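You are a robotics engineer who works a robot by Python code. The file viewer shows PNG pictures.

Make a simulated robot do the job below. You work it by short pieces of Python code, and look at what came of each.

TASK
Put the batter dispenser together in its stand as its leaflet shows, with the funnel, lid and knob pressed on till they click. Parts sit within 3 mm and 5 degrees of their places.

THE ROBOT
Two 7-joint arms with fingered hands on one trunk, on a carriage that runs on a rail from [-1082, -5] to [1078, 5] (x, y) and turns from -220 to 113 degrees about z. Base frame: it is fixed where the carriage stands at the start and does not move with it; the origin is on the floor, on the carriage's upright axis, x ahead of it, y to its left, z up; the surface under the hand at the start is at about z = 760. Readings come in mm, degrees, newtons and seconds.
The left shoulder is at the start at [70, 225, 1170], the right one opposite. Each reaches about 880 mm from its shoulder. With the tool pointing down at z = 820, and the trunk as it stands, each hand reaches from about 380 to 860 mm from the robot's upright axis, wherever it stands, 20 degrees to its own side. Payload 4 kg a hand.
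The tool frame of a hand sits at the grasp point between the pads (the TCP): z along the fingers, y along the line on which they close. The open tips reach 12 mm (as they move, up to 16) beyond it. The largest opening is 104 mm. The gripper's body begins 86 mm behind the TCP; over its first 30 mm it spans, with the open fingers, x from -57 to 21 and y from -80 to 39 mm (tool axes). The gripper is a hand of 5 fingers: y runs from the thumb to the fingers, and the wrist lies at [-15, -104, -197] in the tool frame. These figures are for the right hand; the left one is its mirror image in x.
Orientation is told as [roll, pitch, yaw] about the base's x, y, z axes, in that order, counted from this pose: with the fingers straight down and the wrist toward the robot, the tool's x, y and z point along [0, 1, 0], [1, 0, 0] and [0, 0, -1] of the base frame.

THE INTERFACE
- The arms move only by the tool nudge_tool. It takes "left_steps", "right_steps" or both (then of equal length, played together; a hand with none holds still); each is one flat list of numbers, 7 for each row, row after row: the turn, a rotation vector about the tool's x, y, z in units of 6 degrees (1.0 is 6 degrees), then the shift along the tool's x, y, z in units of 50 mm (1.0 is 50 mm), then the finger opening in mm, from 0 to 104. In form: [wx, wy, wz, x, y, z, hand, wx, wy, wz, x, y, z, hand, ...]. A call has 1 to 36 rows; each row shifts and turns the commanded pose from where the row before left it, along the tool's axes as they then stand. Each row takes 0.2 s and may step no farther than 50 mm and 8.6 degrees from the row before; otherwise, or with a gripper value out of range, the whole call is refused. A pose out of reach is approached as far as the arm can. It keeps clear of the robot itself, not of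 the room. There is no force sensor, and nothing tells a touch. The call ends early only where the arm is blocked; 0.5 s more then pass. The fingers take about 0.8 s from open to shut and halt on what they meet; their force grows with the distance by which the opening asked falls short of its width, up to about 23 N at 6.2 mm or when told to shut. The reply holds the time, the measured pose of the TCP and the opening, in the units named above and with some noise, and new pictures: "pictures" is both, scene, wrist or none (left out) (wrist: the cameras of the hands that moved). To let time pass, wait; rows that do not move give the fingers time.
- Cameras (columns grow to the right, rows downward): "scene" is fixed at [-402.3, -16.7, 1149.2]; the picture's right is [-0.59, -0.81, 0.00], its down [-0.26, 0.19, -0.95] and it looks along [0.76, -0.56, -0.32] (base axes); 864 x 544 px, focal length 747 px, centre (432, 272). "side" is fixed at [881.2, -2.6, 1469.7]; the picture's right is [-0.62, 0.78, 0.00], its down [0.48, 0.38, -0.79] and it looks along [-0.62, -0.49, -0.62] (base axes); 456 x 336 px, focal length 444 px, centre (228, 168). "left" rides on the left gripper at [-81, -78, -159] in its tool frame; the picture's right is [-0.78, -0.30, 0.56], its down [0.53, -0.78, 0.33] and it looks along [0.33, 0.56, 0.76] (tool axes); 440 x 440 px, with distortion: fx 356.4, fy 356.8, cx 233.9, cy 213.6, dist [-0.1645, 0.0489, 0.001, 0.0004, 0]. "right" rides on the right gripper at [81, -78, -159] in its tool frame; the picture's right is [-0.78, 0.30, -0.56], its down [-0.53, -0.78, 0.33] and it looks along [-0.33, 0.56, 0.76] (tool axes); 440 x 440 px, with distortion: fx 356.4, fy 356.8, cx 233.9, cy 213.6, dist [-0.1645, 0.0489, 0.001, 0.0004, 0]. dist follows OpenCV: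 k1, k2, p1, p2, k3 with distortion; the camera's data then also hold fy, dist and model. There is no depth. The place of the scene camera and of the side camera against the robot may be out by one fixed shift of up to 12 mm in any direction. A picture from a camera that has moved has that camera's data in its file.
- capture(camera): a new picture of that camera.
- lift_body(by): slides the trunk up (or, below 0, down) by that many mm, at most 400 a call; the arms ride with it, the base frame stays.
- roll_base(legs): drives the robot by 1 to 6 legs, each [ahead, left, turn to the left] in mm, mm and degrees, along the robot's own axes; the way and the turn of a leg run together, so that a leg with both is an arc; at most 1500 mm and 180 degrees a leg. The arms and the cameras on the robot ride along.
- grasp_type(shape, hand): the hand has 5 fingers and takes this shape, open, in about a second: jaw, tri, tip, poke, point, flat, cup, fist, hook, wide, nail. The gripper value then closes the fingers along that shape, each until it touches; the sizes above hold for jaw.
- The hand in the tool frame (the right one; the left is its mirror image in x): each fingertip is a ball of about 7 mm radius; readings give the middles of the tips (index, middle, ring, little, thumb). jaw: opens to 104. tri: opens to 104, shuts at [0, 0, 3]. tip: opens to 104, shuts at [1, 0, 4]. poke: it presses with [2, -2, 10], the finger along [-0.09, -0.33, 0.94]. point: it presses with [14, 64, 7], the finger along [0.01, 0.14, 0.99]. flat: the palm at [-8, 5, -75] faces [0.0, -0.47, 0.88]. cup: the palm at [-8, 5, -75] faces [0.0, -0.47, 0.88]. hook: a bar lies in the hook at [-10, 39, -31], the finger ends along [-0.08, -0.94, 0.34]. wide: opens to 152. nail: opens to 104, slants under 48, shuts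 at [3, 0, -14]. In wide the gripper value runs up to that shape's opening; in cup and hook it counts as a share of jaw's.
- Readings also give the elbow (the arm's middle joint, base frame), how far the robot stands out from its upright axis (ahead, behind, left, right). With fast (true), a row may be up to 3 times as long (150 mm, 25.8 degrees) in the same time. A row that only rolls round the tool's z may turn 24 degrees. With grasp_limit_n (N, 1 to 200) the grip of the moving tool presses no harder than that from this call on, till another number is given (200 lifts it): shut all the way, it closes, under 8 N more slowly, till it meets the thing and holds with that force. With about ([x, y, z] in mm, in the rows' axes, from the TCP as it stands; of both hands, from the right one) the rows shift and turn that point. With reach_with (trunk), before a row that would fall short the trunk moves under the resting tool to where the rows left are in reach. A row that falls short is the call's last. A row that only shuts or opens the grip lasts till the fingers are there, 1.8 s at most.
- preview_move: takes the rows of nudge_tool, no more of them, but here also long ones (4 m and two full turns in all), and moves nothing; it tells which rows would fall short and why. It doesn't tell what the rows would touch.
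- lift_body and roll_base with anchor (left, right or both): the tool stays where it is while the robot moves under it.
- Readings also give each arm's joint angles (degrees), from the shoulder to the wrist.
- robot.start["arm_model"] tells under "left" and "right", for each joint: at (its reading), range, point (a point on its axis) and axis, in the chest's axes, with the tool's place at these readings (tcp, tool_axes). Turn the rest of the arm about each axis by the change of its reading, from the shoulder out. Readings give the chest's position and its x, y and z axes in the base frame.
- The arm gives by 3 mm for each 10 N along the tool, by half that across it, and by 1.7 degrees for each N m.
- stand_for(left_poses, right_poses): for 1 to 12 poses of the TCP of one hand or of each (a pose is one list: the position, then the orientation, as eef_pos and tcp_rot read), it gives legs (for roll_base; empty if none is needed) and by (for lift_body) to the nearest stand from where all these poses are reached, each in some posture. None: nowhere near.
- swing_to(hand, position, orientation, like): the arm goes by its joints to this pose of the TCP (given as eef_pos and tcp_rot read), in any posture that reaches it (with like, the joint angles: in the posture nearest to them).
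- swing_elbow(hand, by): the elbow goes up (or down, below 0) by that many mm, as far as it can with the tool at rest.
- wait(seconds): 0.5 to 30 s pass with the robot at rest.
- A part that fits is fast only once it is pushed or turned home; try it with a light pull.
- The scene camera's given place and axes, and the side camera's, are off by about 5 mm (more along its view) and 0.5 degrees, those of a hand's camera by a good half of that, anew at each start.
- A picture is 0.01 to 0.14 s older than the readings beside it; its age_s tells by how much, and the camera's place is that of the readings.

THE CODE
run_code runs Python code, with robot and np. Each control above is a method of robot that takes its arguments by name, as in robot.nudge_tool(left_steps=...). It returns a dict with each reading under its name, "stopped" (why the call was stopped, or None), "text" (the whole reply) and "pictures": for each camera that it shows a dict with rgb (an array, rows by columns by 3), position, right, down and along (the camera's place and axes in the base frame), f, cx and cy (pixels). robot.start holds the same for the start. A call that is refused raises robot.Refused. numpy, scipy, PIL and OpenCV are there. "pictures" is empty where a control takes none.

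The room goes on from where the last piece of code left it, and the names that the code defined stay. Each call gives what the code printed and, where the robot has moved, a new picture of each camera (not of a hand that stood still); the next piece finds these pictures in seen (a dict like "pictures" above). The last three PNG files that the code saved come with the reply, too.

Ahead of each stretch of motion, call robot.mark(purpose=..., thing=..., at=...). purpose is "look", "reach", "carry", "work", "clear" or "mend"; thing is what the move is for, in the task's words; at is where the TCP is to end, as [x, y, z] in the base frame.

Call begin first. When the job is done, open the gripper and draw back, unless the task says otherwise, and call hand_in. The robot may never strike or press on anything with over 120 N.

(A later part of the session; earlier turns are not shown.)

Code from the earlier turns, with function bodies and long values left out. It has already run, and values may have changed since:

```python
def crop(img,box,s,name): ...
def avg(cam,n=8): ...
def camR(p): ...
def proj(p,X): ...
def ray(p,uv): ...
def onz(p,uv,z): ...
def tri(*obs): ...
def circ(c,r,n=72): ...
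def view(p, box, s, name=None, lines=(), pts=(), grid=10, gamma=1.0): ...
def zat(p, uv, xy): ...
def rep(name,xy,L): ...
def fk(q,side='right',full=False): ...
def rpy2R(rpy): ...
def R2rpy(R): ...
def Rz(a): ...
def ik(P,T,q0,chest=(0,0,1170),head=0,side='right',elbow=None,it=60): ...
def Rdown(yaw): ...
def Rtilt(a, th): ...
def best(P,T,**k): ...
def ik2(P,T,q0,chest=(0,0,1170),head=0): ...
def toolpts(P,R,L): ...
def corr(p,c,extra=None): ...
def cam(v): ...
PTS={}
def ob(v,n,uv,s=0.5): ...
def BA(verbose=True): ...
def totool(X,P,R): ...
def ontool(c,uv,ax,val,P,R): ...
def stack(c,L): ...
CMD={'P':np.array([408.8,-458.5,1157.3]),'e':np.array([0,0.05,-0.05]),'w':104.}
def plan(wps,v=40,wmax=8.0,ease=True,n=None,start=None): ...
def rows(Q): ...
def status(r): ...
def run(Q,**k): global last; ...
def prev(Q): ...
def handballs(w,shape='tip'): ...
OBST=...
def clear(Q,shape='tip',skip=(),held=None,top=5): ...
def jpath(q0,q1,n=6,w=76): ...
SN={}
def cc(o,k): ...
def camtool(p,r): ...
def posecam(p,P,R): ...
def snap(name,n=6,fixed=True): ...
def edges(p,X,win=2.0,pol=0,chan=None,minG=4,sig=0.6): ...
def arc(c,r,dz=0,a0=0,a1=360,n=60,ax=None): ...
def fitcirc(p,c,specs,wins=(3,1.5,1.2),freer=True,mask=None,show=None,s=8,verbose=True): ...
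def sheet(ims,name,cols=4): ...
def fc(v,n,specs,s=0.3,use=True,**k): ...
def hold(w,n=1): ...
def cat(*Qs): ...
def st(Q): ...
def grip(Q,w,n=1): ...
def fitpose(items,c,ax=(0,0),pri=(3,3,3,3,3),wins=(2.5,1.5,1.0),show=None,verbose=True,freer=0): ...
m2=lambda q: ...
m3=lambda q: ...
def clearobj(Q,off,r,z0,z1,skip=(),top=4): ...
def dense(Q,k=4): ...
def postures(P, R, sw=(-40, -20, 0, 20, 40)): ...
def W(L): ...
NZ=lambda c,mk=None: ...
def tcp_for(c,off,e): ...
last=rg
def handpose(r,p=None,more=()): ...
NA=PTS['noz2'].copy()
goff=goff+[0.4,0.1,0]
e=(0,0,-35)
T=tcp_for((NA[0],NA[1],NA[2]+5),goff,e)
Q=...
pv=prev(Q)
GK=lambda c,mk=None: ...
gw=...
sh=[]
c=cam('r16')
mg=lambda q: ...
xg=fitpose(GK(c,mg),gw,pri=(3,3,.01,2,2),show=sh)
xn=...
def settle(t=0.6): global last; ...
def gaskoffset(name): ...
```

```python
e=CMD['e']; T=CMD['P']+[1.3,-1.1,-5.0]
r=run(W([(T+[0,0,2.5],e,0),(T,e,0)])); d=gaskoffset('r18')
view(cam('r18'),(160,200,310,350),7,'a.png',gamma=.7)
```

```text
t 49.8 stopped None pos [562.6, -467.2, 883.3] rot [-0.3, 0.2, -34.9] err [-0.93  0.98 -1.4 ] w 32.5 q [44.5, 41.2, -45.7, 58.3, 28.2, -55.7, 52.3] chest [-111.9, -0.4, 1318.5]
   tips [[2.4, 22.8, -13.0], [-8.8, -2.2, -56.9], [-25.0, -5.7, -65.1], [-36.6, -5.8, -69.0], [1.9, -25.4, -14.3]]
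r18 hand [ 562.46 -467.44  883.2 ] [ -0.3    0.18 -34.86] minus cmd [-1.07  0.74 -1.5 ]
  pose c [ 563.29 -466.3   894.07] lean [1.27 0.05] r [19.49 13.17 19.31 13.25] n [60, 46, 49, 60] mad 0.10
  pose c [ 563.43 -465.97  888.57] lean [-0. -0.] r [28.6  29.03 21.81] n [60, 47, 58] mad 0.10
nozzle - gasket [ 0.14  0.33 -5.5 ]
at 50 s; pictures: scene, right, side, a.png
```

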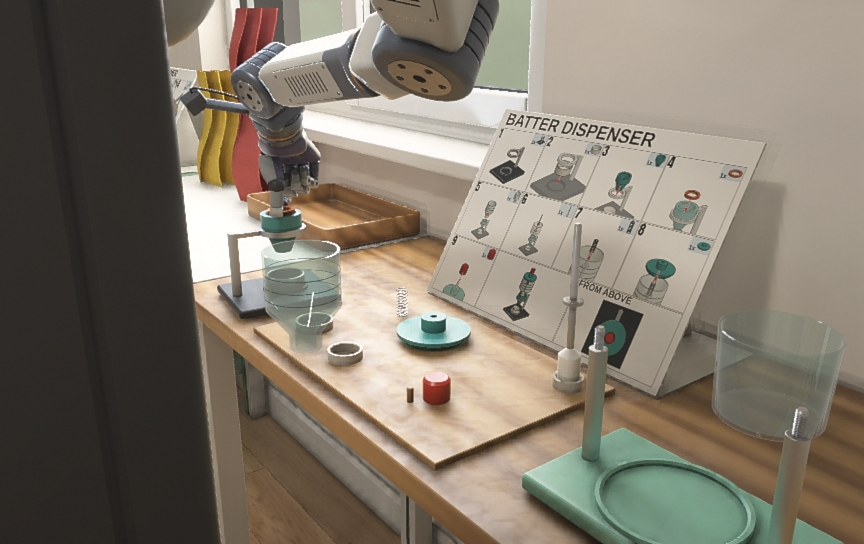

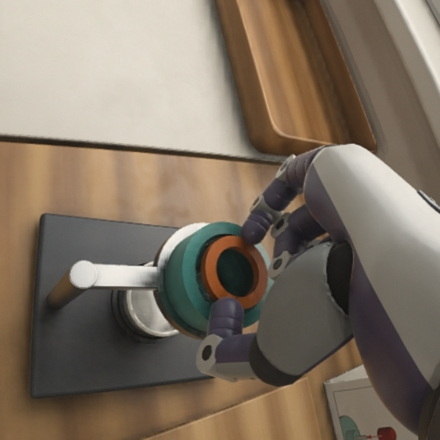

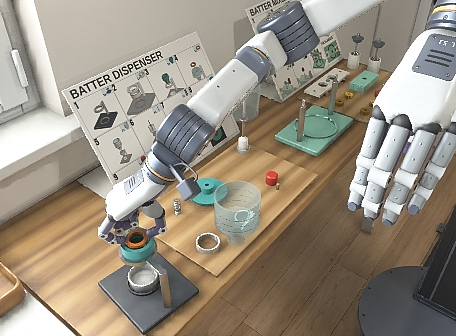

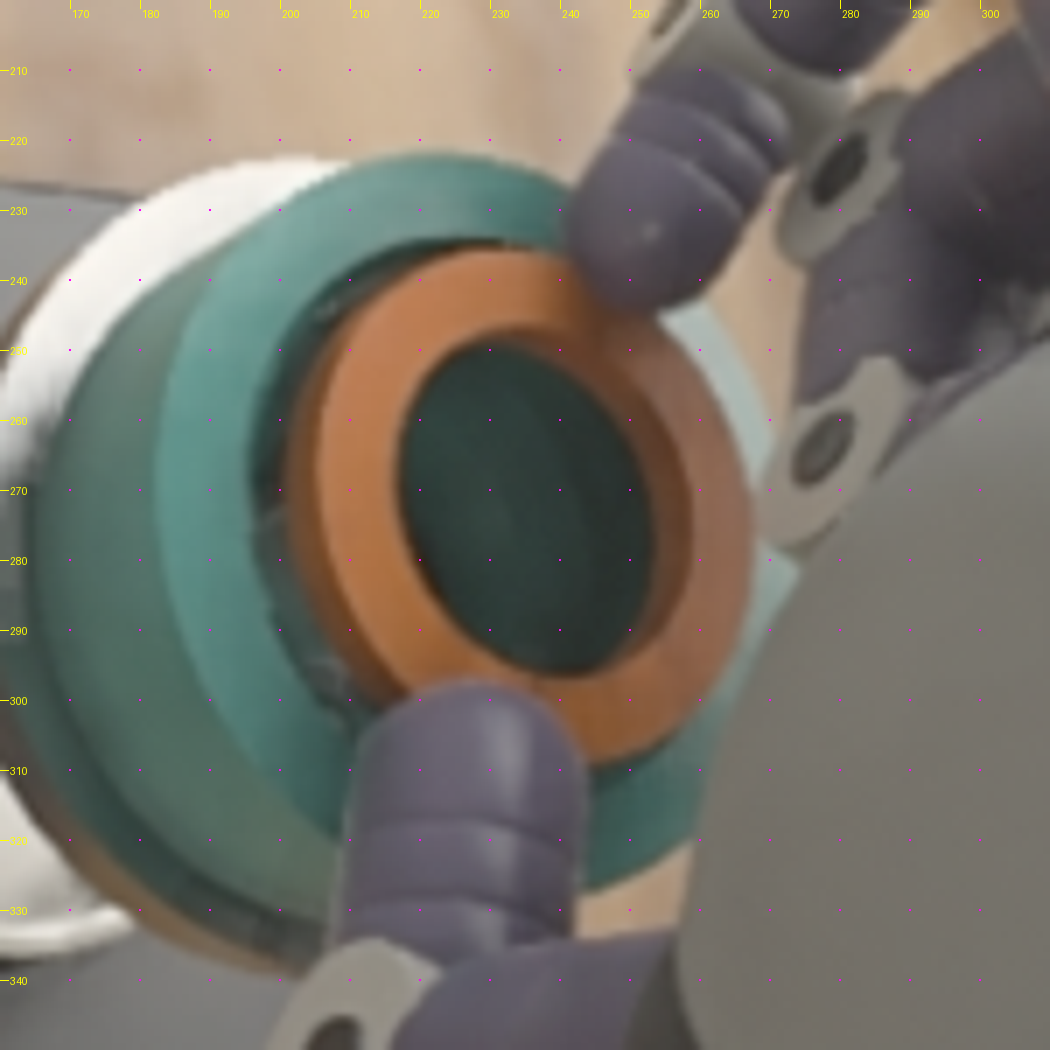

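```python
robot.mark(purpose='clear',thing='gasket',at=list(CMD['P']))
r=run(hold(45,2)); o=snap('r19')
LL=stack(NA,[(19.5,NA[2]-15),(13,NA[2]-15),(21.7,NA[2])])
view(cam('r19'),(160,200,310,350),7,'a.png',gamma=.7,lines=LL)
view(cc(o,'side'),(105,205,170,270),11,'b.png',lines=LL)
```

```text
t 51.3 stopped None pos [562.8, -467.2, 883.4] rot [-0.3, 0.2, -34.9] err [-0.73  0.98 -1.3 ] w 44.8 q [44.5, 41.2, -45.7, 58.4, 28.2, -55.8, 52.4] chest [-111.8, -0.4, 1318.5]
   tips [[1.3, 29.7, -12.6], [-8.5, -3.2, -48.1], [-25.0, -7.7, -56.4], [-36.0, -7.8, -61.6], [0.6, -30.3, -14.7]]
r19 hand [ 562.53 -467.23  883.36] [ -0.28   0.2  -34.88] minus cmd [-1.    0.95 -1.33]
at 51 s; pictures: scene, right, side, a.png, b.png
```

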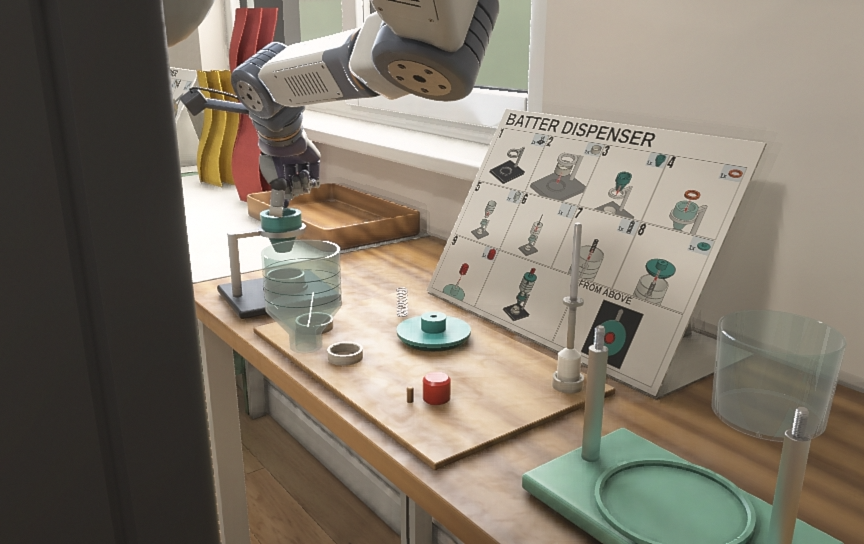

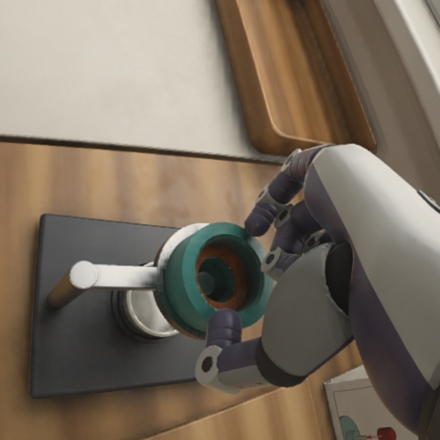

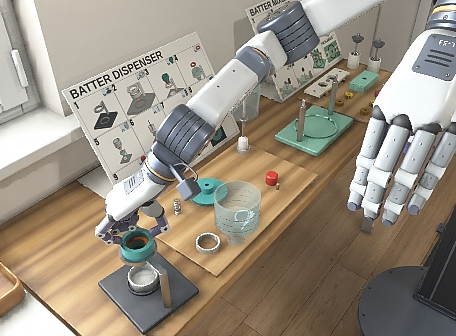

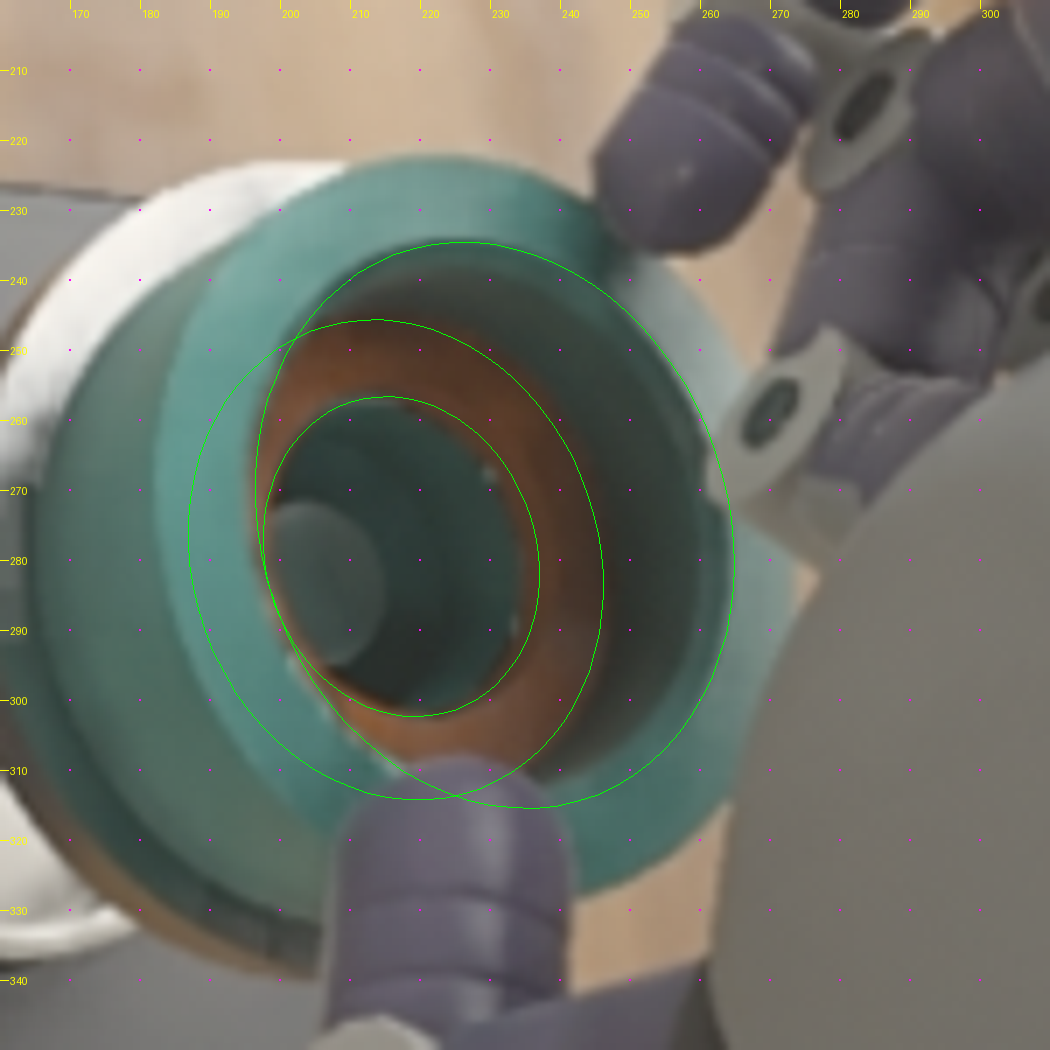

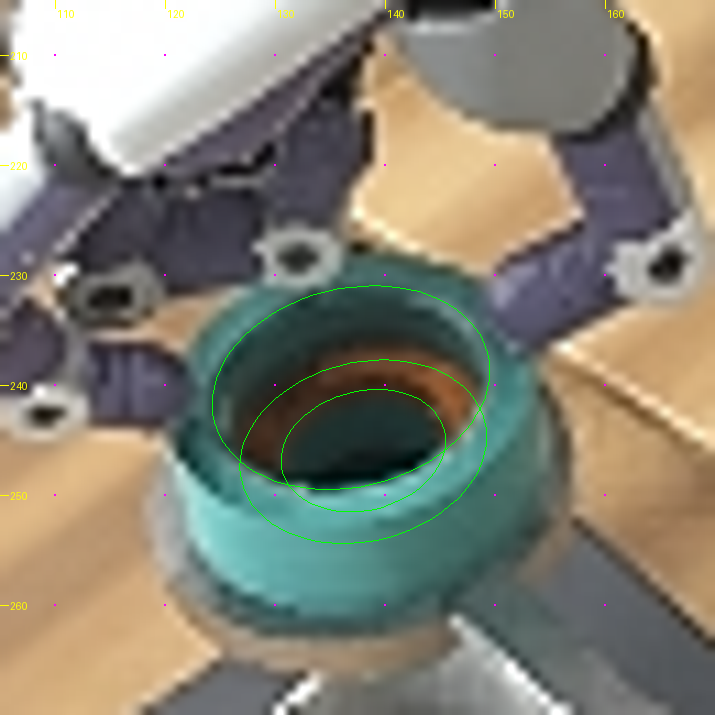

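```python
sh=[]; c=cam('r19')
xg=fitpose([(c,dict(r=13.2,pol=1,chan=(1,-1,0),a=(20,190),minG=1.5)),(c,dict(r=13.2,dz=-4.8,pol=1,chan=(1,-1,0),a=(-140,-20),minG=1.5)),(c,dict(r=19.5,pol=-1,chan=(1,-1,0),a=(-150,-10),minG=1.0)),(cc(o,'side'),dict(r=13.2,dz=-4.8,pol=1,chan=(1,-1,0),a=(190,280),minG=1.0))],NA+[0.2,0.2,-13.5],pri=(.4,.4,3,3,3),show=sh)
xl=fitpose([(cam('r7'),dict(r=13,pol=1,a=(-130,0),minG=1,free=1)),(cam('r7'),dict(r=13,pol=1,a=(170,200),minG=1,free=1))],PTS['noztop']+[-.3,-.2,-18.5],pri=(.01,.01,3,.01,.01)); print('ledge depth',PTS['noztop'][2]-xl[2],'gasket top depth',NA[2]-xg[2])
sheet(sh,'a.png')
if abs(NA[2]-xg[2]-13.5)<2 and np.hypot(*xg[3:5])<4:
    e=(0,0,-35)
    Q=plan([((560,-466,905),e,45),((535,-458,930),e,60)],v=25)
    r=run(Q)
    robot.mark(purpose='reach',thing='funnel',at=[366,-398,888])
    last=robot.grasp_type(shape='tri',hand='right'); CMD['w']=104.; status(last)
    FU=PTS['funtop'].copy(); T=tcp_for(FU,(-2,-0.3,0),e)
    Q=plan([((440,-425,935),e,104),(T+[0,0,20],e,104)],v=36); clear(dense(Q),shape='tri'); pv=prev(Q)
    if 'every row' in pv['text']:
        r=run(Q); o=snap('r20')
        view(cam('r20'),(100,130,400,430),4,'b.png',lines=stack(FU,[(46,FU[2]),(43,FU[2])]))
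        view(cc(o,'side'),(180,120,290,250),9,'c.png',lines=stack(FU,[(46,FU[2])]))
```

```text
pose c [ 563.14 -464.93  877.83] lean [ 0.9  -1.33] r [13.2  13.2  19.33 13.2 ] n [60, 60, 60, 60] mad 0.11
  pose c [ 246.63 -414.76  804.95] lean [-0.  0.] r [13.4 12.7] n [60, 60] mad 0.10
ledge depth 19.128699081435684 gasket top depth 10.739055358638325
at 51 s; pictures: a.png
```

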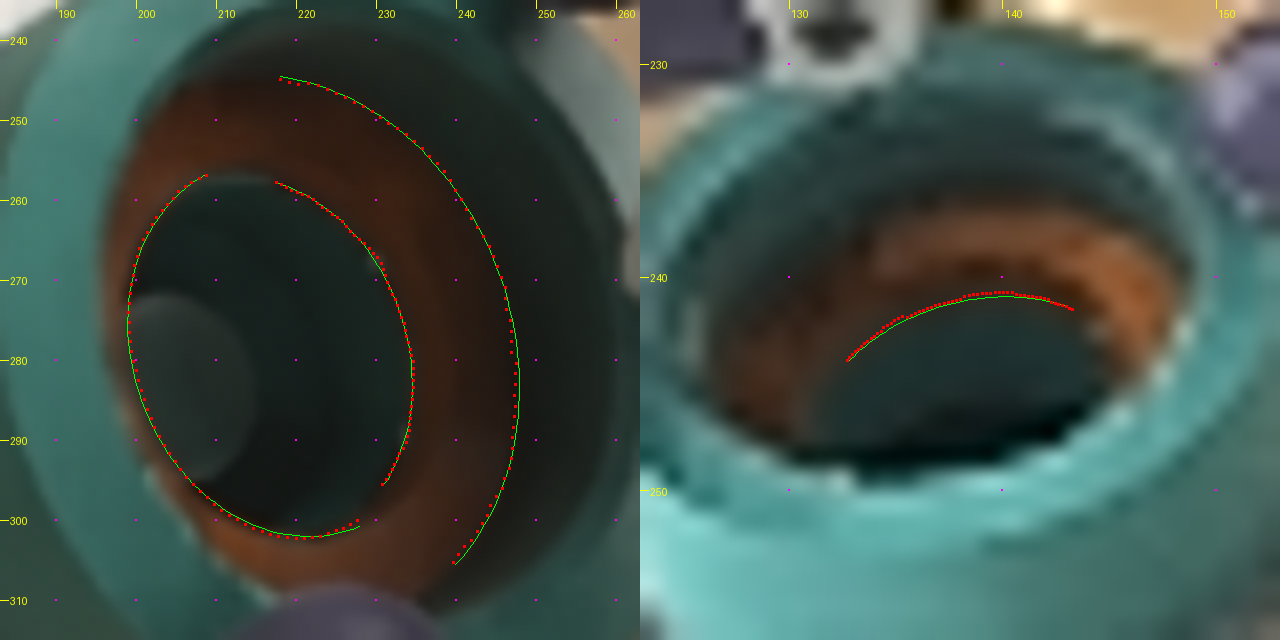

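```python
N2=np.array([563.3,-466.2,888.6])
def ov(c,box,s,L,g=.55): return view(c,box,s,None,lines=L,gamma=g)
L1=stack(N2,[(21.7,N2[2]),(13.1,N2[2]-16)])+[(circ(N2-[0,0,19],13.1),(255,255,0))]
sheet([ov(cam('r10'),(185,225,275,320),7,L1),ov(cam('r19'),(185,225,275,320),7,L1),ov(cam('r11'),(115,100,170,158),11.4,L1),ov(cam('sd2'),(120,225,155,260),18,L1),ov(cc(SN['r19'],'side'),(120,225,155,260),18,L1),ov(cam('r7'),(155,245,240,330),7.4,stack(PTS['noztop'],[(21.7,824.1),(13.1,808.1)])+[(circ(PTS['noztop']-[0,0,19],13.1),(255,255,0))])],'a.png',3)
```

```text
at 51 s; pictures: a.png
```

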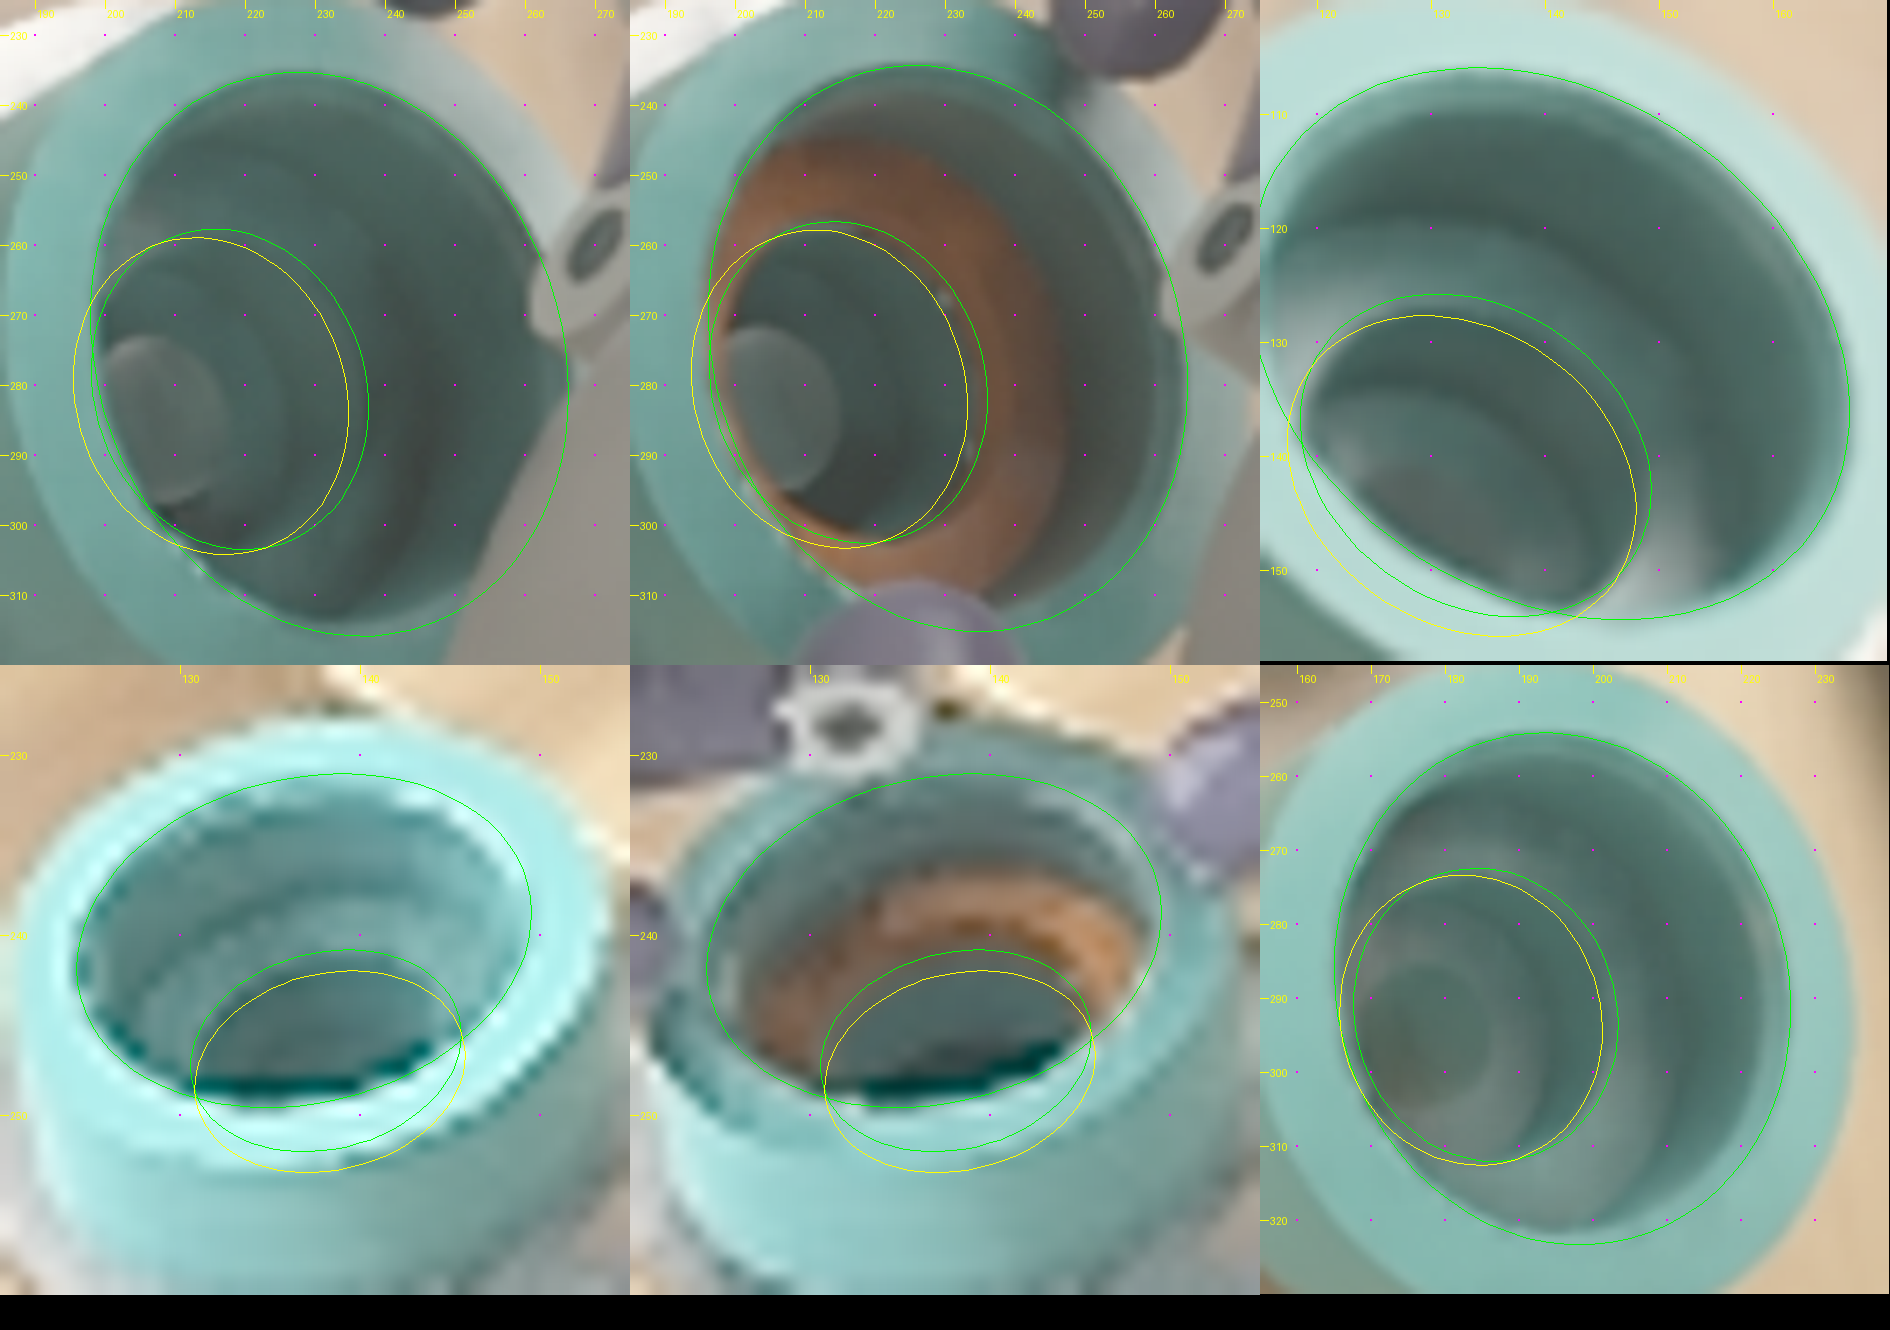

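```python
e=(0,0,-35)
Q=plan([((560,-466,905),e,45),((535,-458,930),e,60)],v=25)
r=run(Q)
robot.mark(purpose='reach',thing='funnel',at=[366,-398,888])
last=robot.grasp_type(shape='tri',hand='right'); CMD['w']=104.; status(last)
FU=PTS['funtop'].copy(); T=tcp_for(FU,(-2,-0.3,0),e)
Q=plan([((430,-420,935),e,104),(T+[0,0,20],e,104)],v=36); clear(dense(Q),shape='tri'); pv=prev(Q)
if 'every row' in pv['text']:
    r=run(Q); o=snap('r20')
    view(cam('r20'),(100,130,400,430),4,'b.png',lines=stack(FU,[(46,FU[2]),(43,FU[2])]))
    view(cc(o,'side'),(180,120,290,250),9,'c.png',lines=stack(FU,[(46,FU[2])]))
```

```text
t 52.8 stopped None pos [534.7, -460.4, 929.6] rot [-0.2, 0.1, -34.9] err [-0.3 -2.4 -0.4] w 59.5 q [41.5, 48.2, -43.5, 73.9, 29.5, -64.4, 56.1] chest [-111.8, -0.3, 1318.5]
   tips [[-0.3, 37.4, -4.6], [-8.5, -3.2, -48.1], [-25.0, -7.7, -56.4], [-36.0, -7.8, -61.6], [-0.4, -38.4, -5.5]]
t 53.7 stopped None pos [535.0, -460.4, 929.6] rot [-0.3, 0.2, -34.9] err [ 0.  -2.4 -0.4] w 100.1 q [41.5, 48.1, -43.5, 73.8, 29.5, -64.4, 56.0] chest [-111.8, -0.4, 1318.5]
   tips [[8.3, 58.2, 3.6], [-9.6, 53.3, 5.0], [-25.0, -7.7, -56.4], [-36.0, -7.8, -61.6], [1.2, -59.2, 1.5]]
clear [('funnel', (10.6, 29)), ('nozzle', (28.8, 0)), ('sring', (49.8, 0)), ('sarm', (69.7, 6)), ('fneck', (84.6, 31))]
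8 rows: every row is in reach
right fingertips at the last pose, as now bent (base frame): [[419.0, -424.0, 908.0], [405.0, -435.0, 906.0], [347.0, -414.0, 967.0], [340.0, -422.0, 973.0], [319.0, -362.0, 909.0]]
t 55.7 stopped None pos [365.7, -398.8, 910.3] rot [-0.3, 0.1, -34.9] err [-1.73 -2.3  -1.52] w 98.1 q [18.6, 66.7, -44.3, 113.0, 22.1, -71.1, 83.9] chest [-110.4, -1.5, 1318.6]
   tips [[9.2, 56.7, 3.3], [-8.8, 59.4, 3.9], [-25.0, -7.7, -56.4], [-36.0, -7.8, -61.6], [-0.1, -58.9, 1.8]]
r20 hand [ 366.05 -398.72  910.97] [ -0.29   0.08 -34.91] minus cmd [-1.37 -2.22 -0.84]
at 56 s; pictures: scene, right, side, b.png, c.png
```

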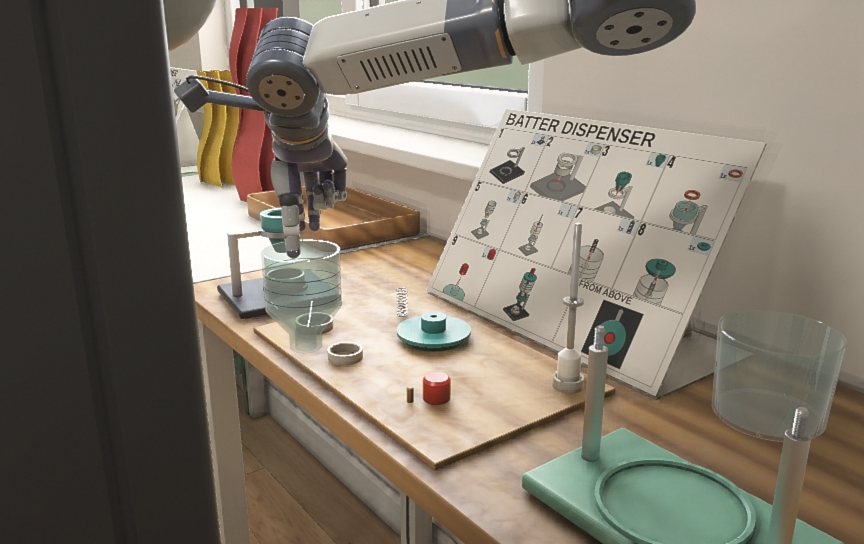

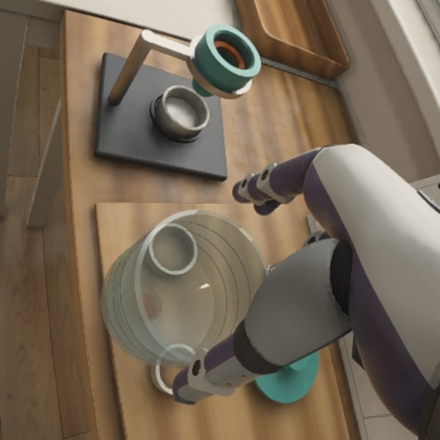

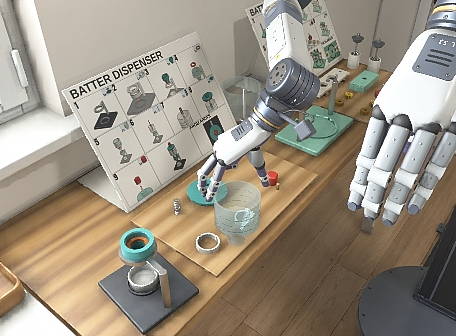

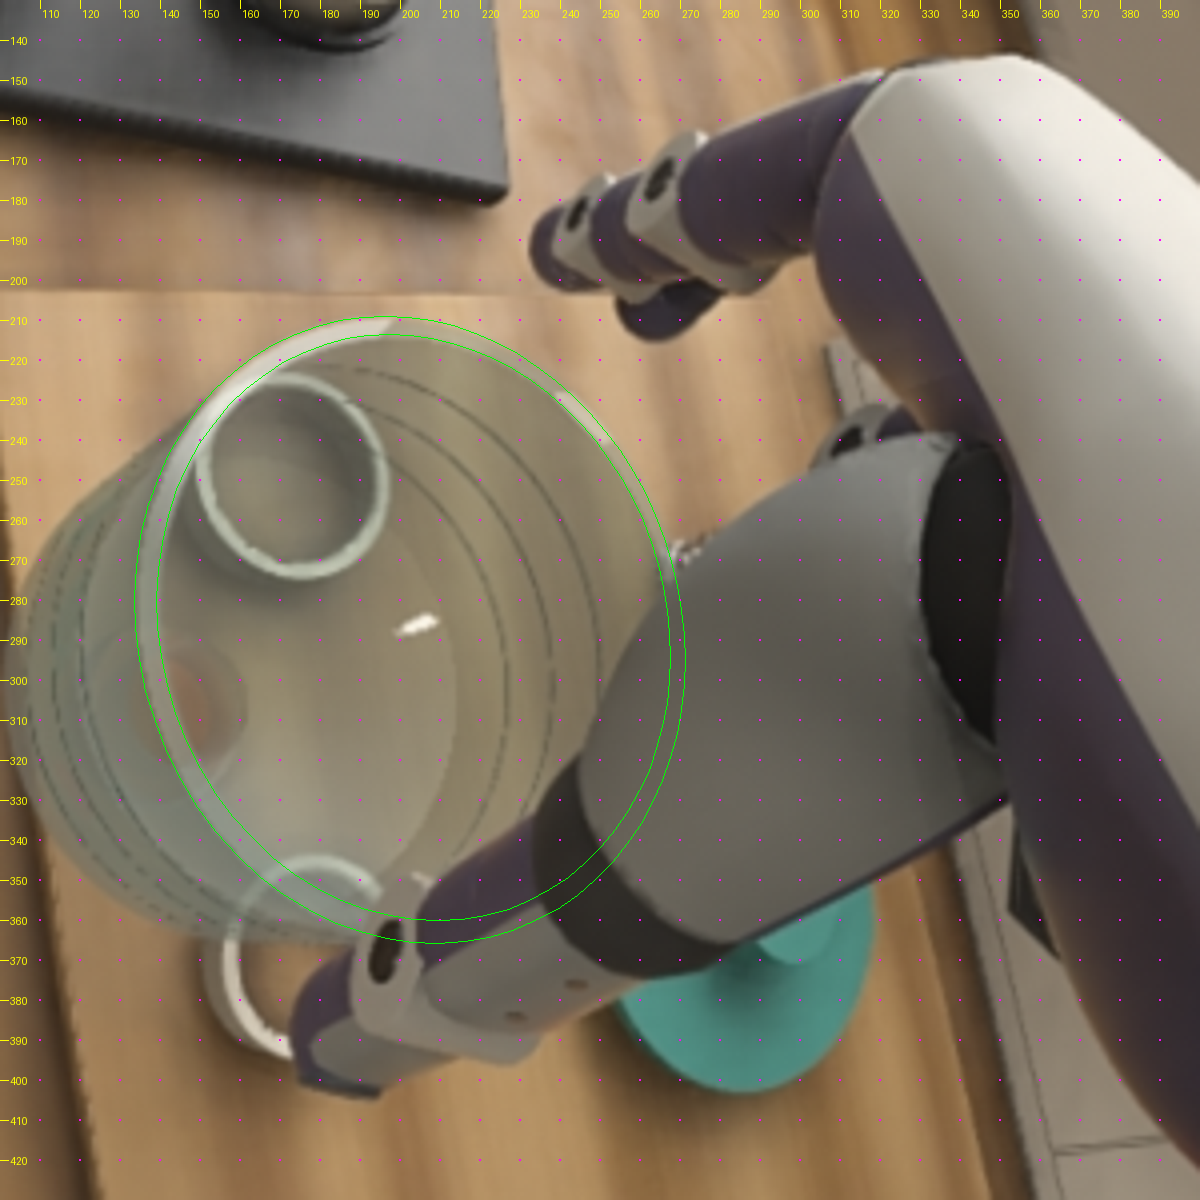

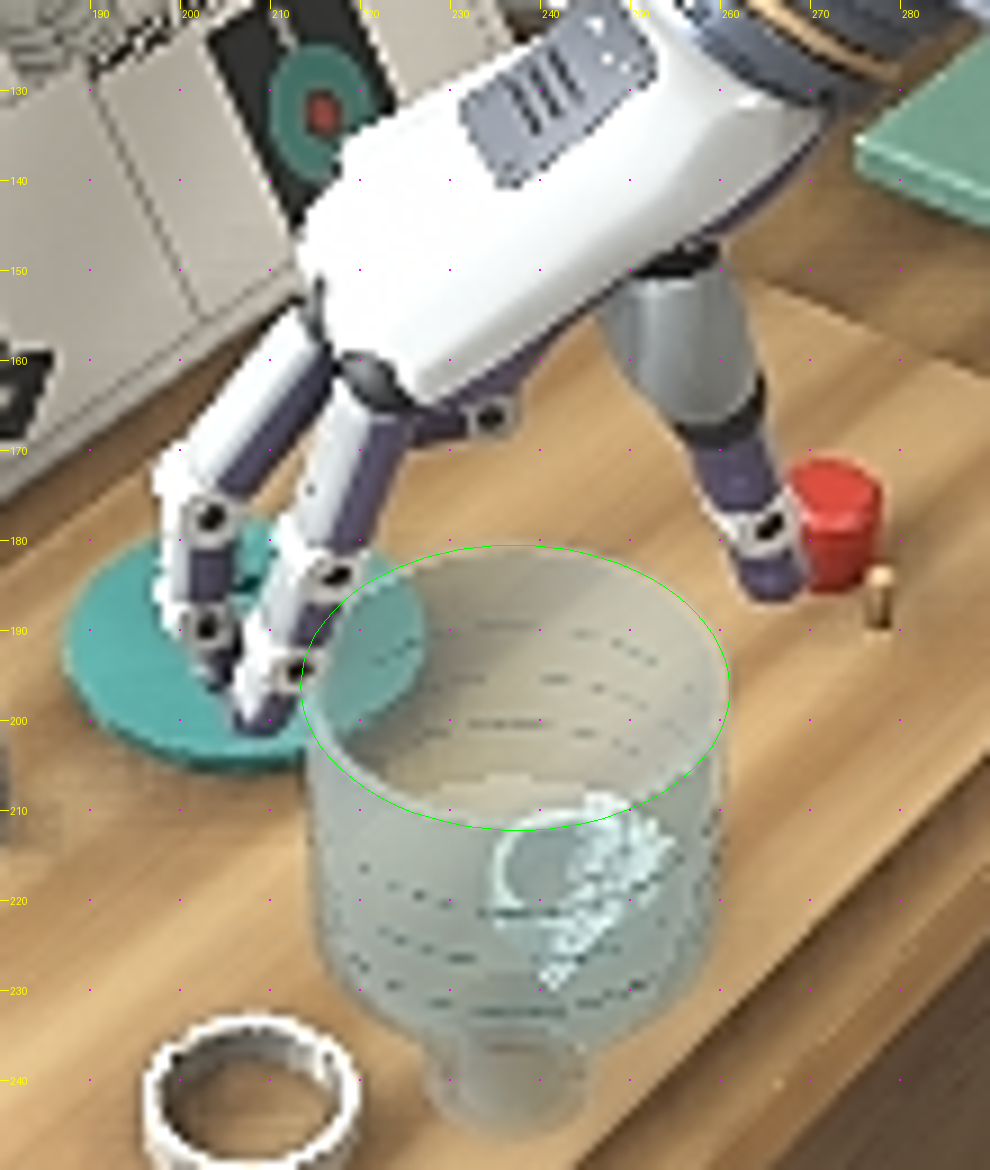

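```python
e=CMD['e']; T=CMD['P']+[0.5,0.6,-23.5]
Q=W([(T+[0,0,17],e,104),(T+[0,0,7],e,104),(T,e,104),(T,e,104),(T,e,0)])
r=run(Q,grasp_limit_n=20); o=snap('r21'); sh=[]
def FN(o,name):
    c=cam(name); csc=cc(o,'scene'); csd=cc(o,'side'); mk=lambda q:q[0]+0.35*q[1]<345 and q[1]<345
    return [(c,dict(r=46,minG=2,a=(-10,150),mask=mk)),(c,dict(r=43,minG=2,a=(-10,150),mask=mk)),(csc,dict(r=46,dz=-69,minG=2,a=(57,73),n=12)),(csc,dict(r=46,dz=-69,minG=2,a=(237,253),n=12))]
LL=stack(FU,[(46,FU[2]),(46,823),(19.7,787.5),(19.7,767.4)])
view(cam('r21'),(90,150,360,420),4.5,'a.png',lines=LL)
view(cc(o,'scene'),(240,200,370,365),7,'b.png',lines=LL)
view(cc(o,'side'),(190,150,290,255),10,'c.png',lines=LL)
```

```text
t 57.5 stopped None pos [367.7, -398.7, 886.9] rot [-0.3, 0.2, -34.9] err [-0.23 -2.8  -1.42] w 91.0 q [17.4, 64.3, -45.2, 110.0, 19.4, -69.1, 84.3] chest [-110.3, -1.5, 1318.6]
   tips [[9.0, 55.7, 4.3], [-8.9, 48.6, 3.8], [-25.0, -7.7, -56.4], [-36.0, -7.8, -61.6], [-0.2, -54.8, 2.4]]
r21 hand [ 367.57 -397.74  887.21] [ -0.27   0.18 -34.87] minus cmd [-0.36 -1.84 -1.1 ]
at 58 s; pictures: scene, right, side, a.png, b.png, c.png
```

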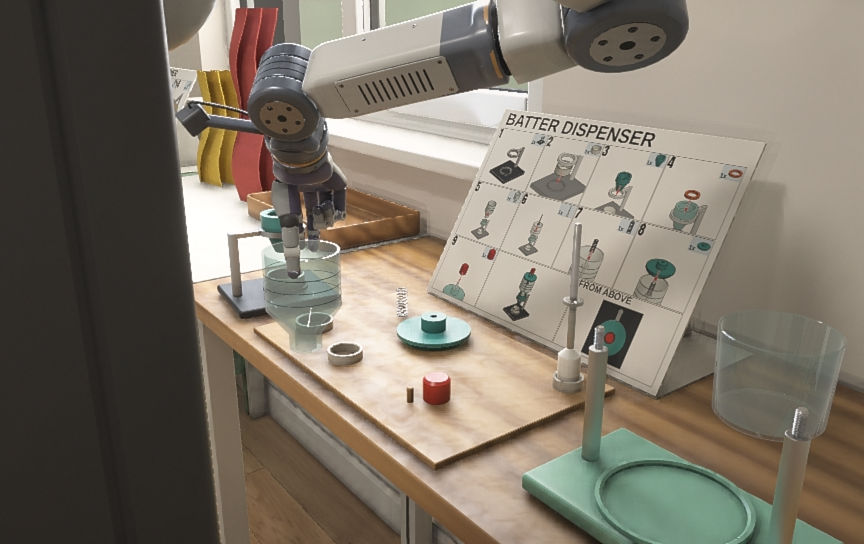

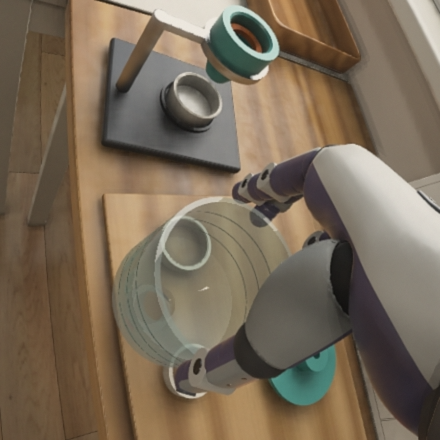

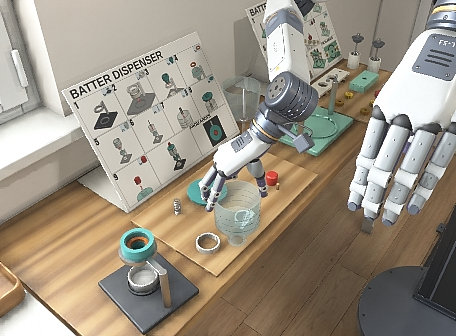

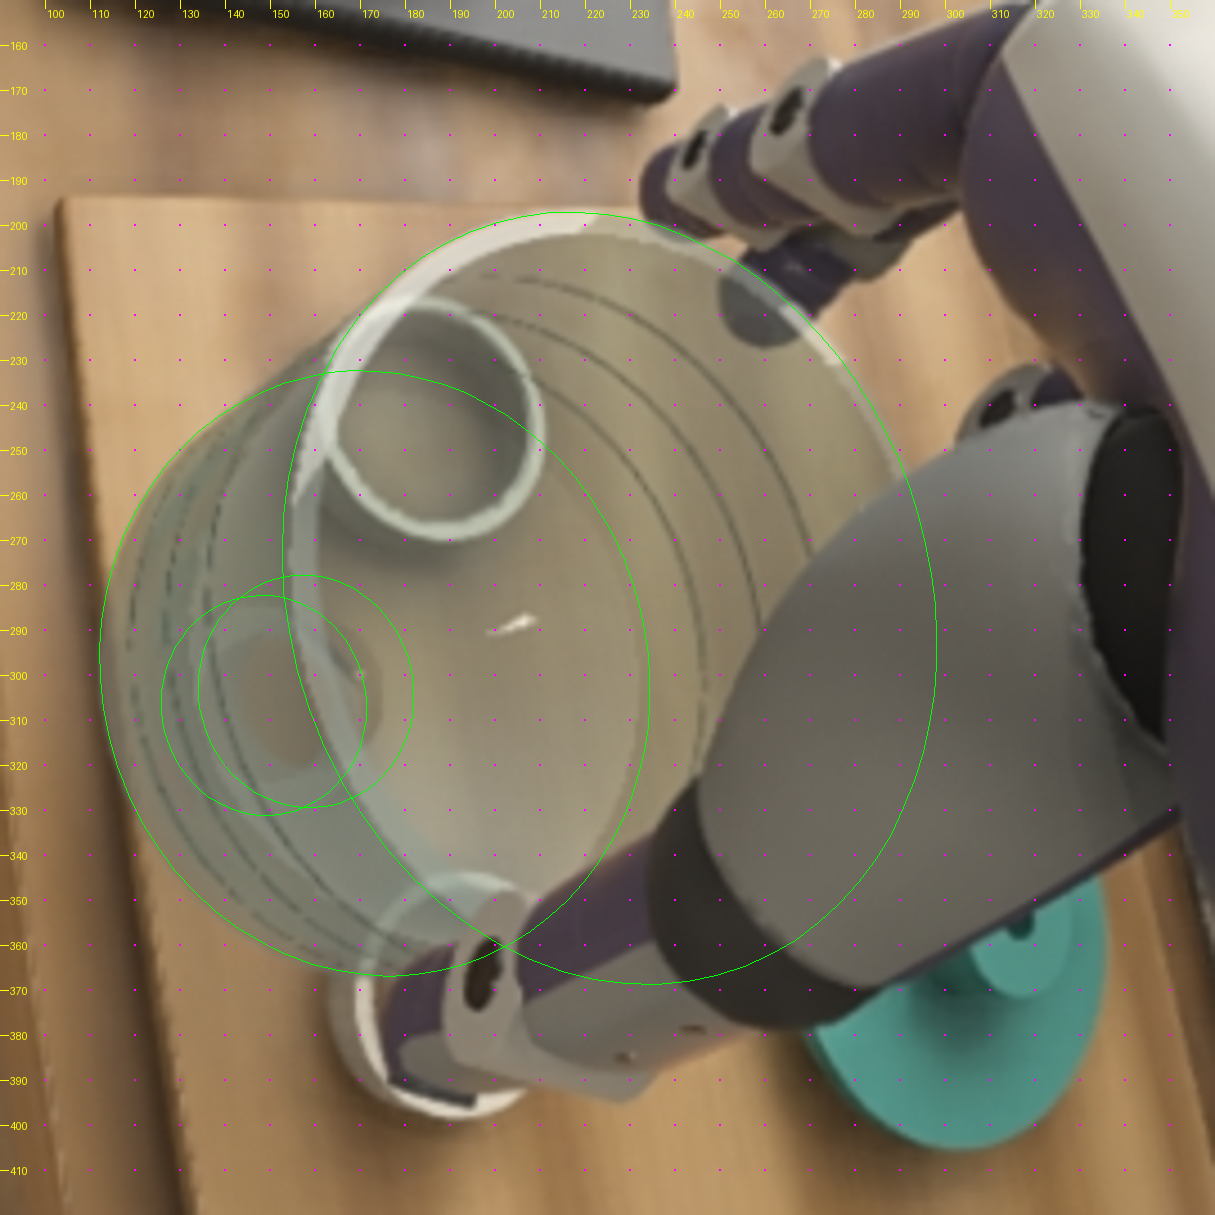

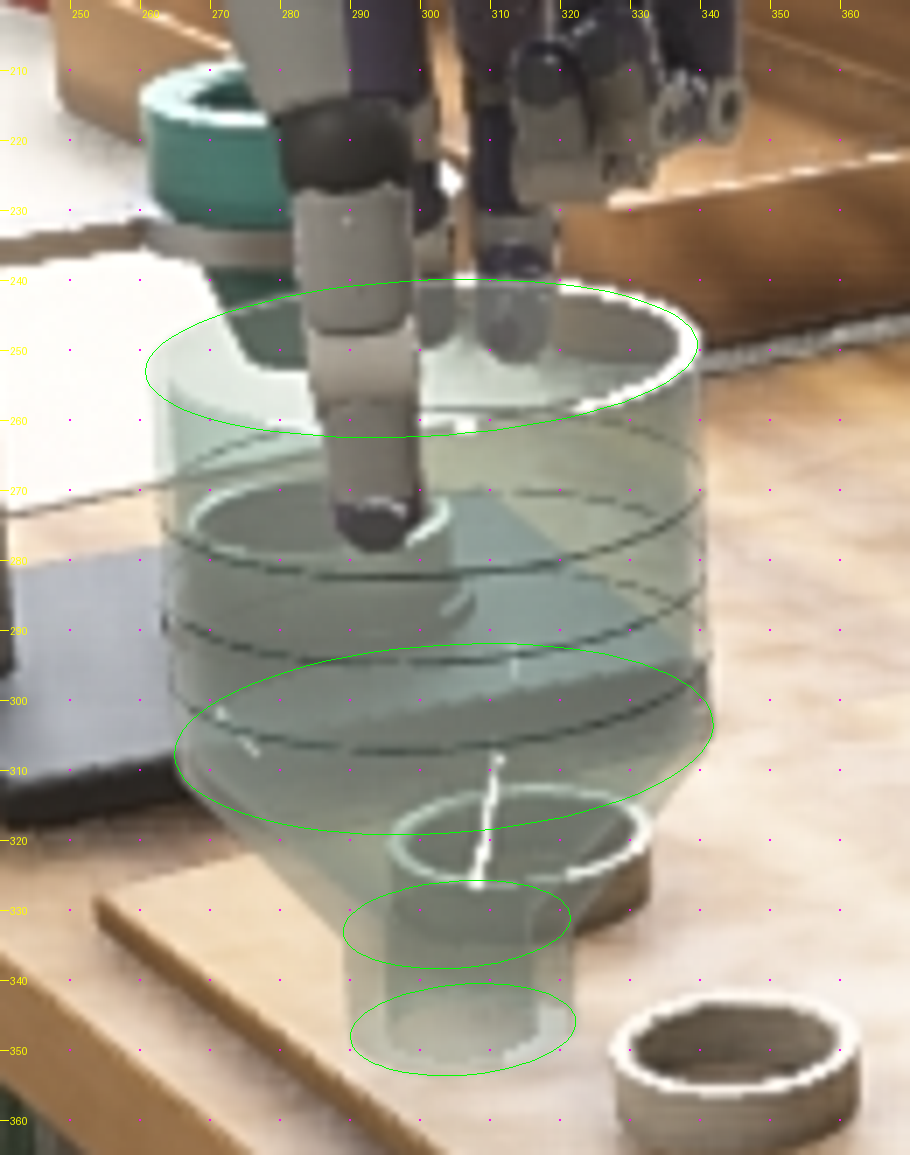

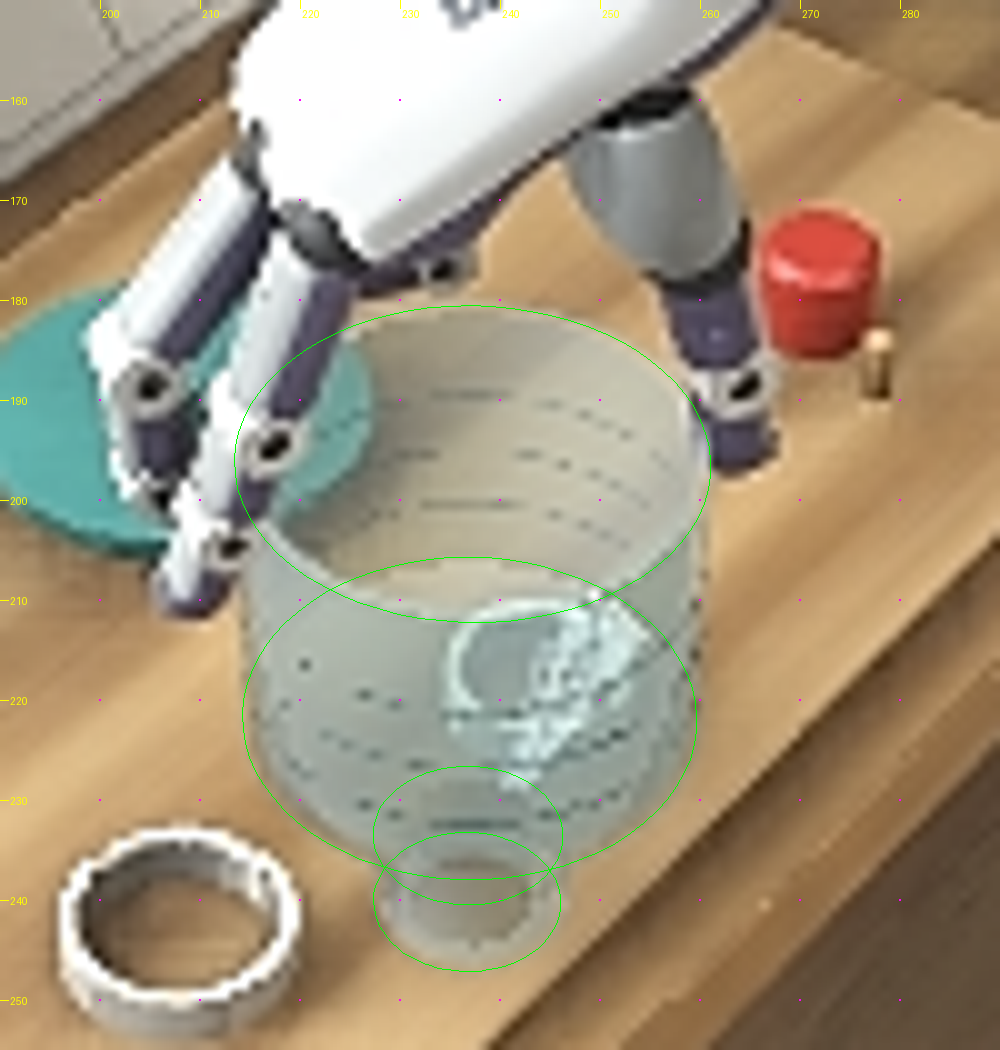

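```python
foff=totool(FU,SN['r21']['P'],SN['r21']['R']); print(foff)
robot.mark(purpose='carry',thing='funnel',at=[564,-466,996])
e=CMD['e']; T=CMD['P'].copy()
r=run(W([(T+[0,0,z],e,0) for z in (5,15,25)])); o=snap('r22')
fw=o['P']+o['R']@foff; LL=stack(fw,[(46,fw[2]),(46,fw[2]-68.7),(19.7,fw[2]-104.2),(19.7,fw[2]-124.3)])
view(cam('r22'),(90,150,360,420),4.5,'a.png',lines=LL)
view(cc(o,'scene'),(240,190,370,355),7,'b.png',lines=LL)
view(cc(o,'side'),(190,145,290,250),10,'c.png',lines=LL)
```

```text
[-1.08 -1.14 -4.59]
t 58.6 stopped None pos [366.6, -396.3, 912.7] rot [-0.3, 0.2, -34.9] err [-1.33 -0.4  -0.62] w 90.5 q [18.5, 66.3, -43.7, 113.4, 22.2, -71.9, 83.6] chest [-110.1, -1.6, 1318.6]
   tips [[8.3, 52.6, 5.3], [-9.0, 49.5, 3.8], [-25.4, -5.5, -64.2], [-36.3, -7.9, -68.7], [-0.2, -49.8, 2.6]]
r22 hand [ 366.94 -395.94  912.98] [ -0.26   0.17 -34.92] minus cmd [-0.98 -0.04 -0.34]
at 59 s; pictures: scene, right, side, a.png, b.png, c.png
```

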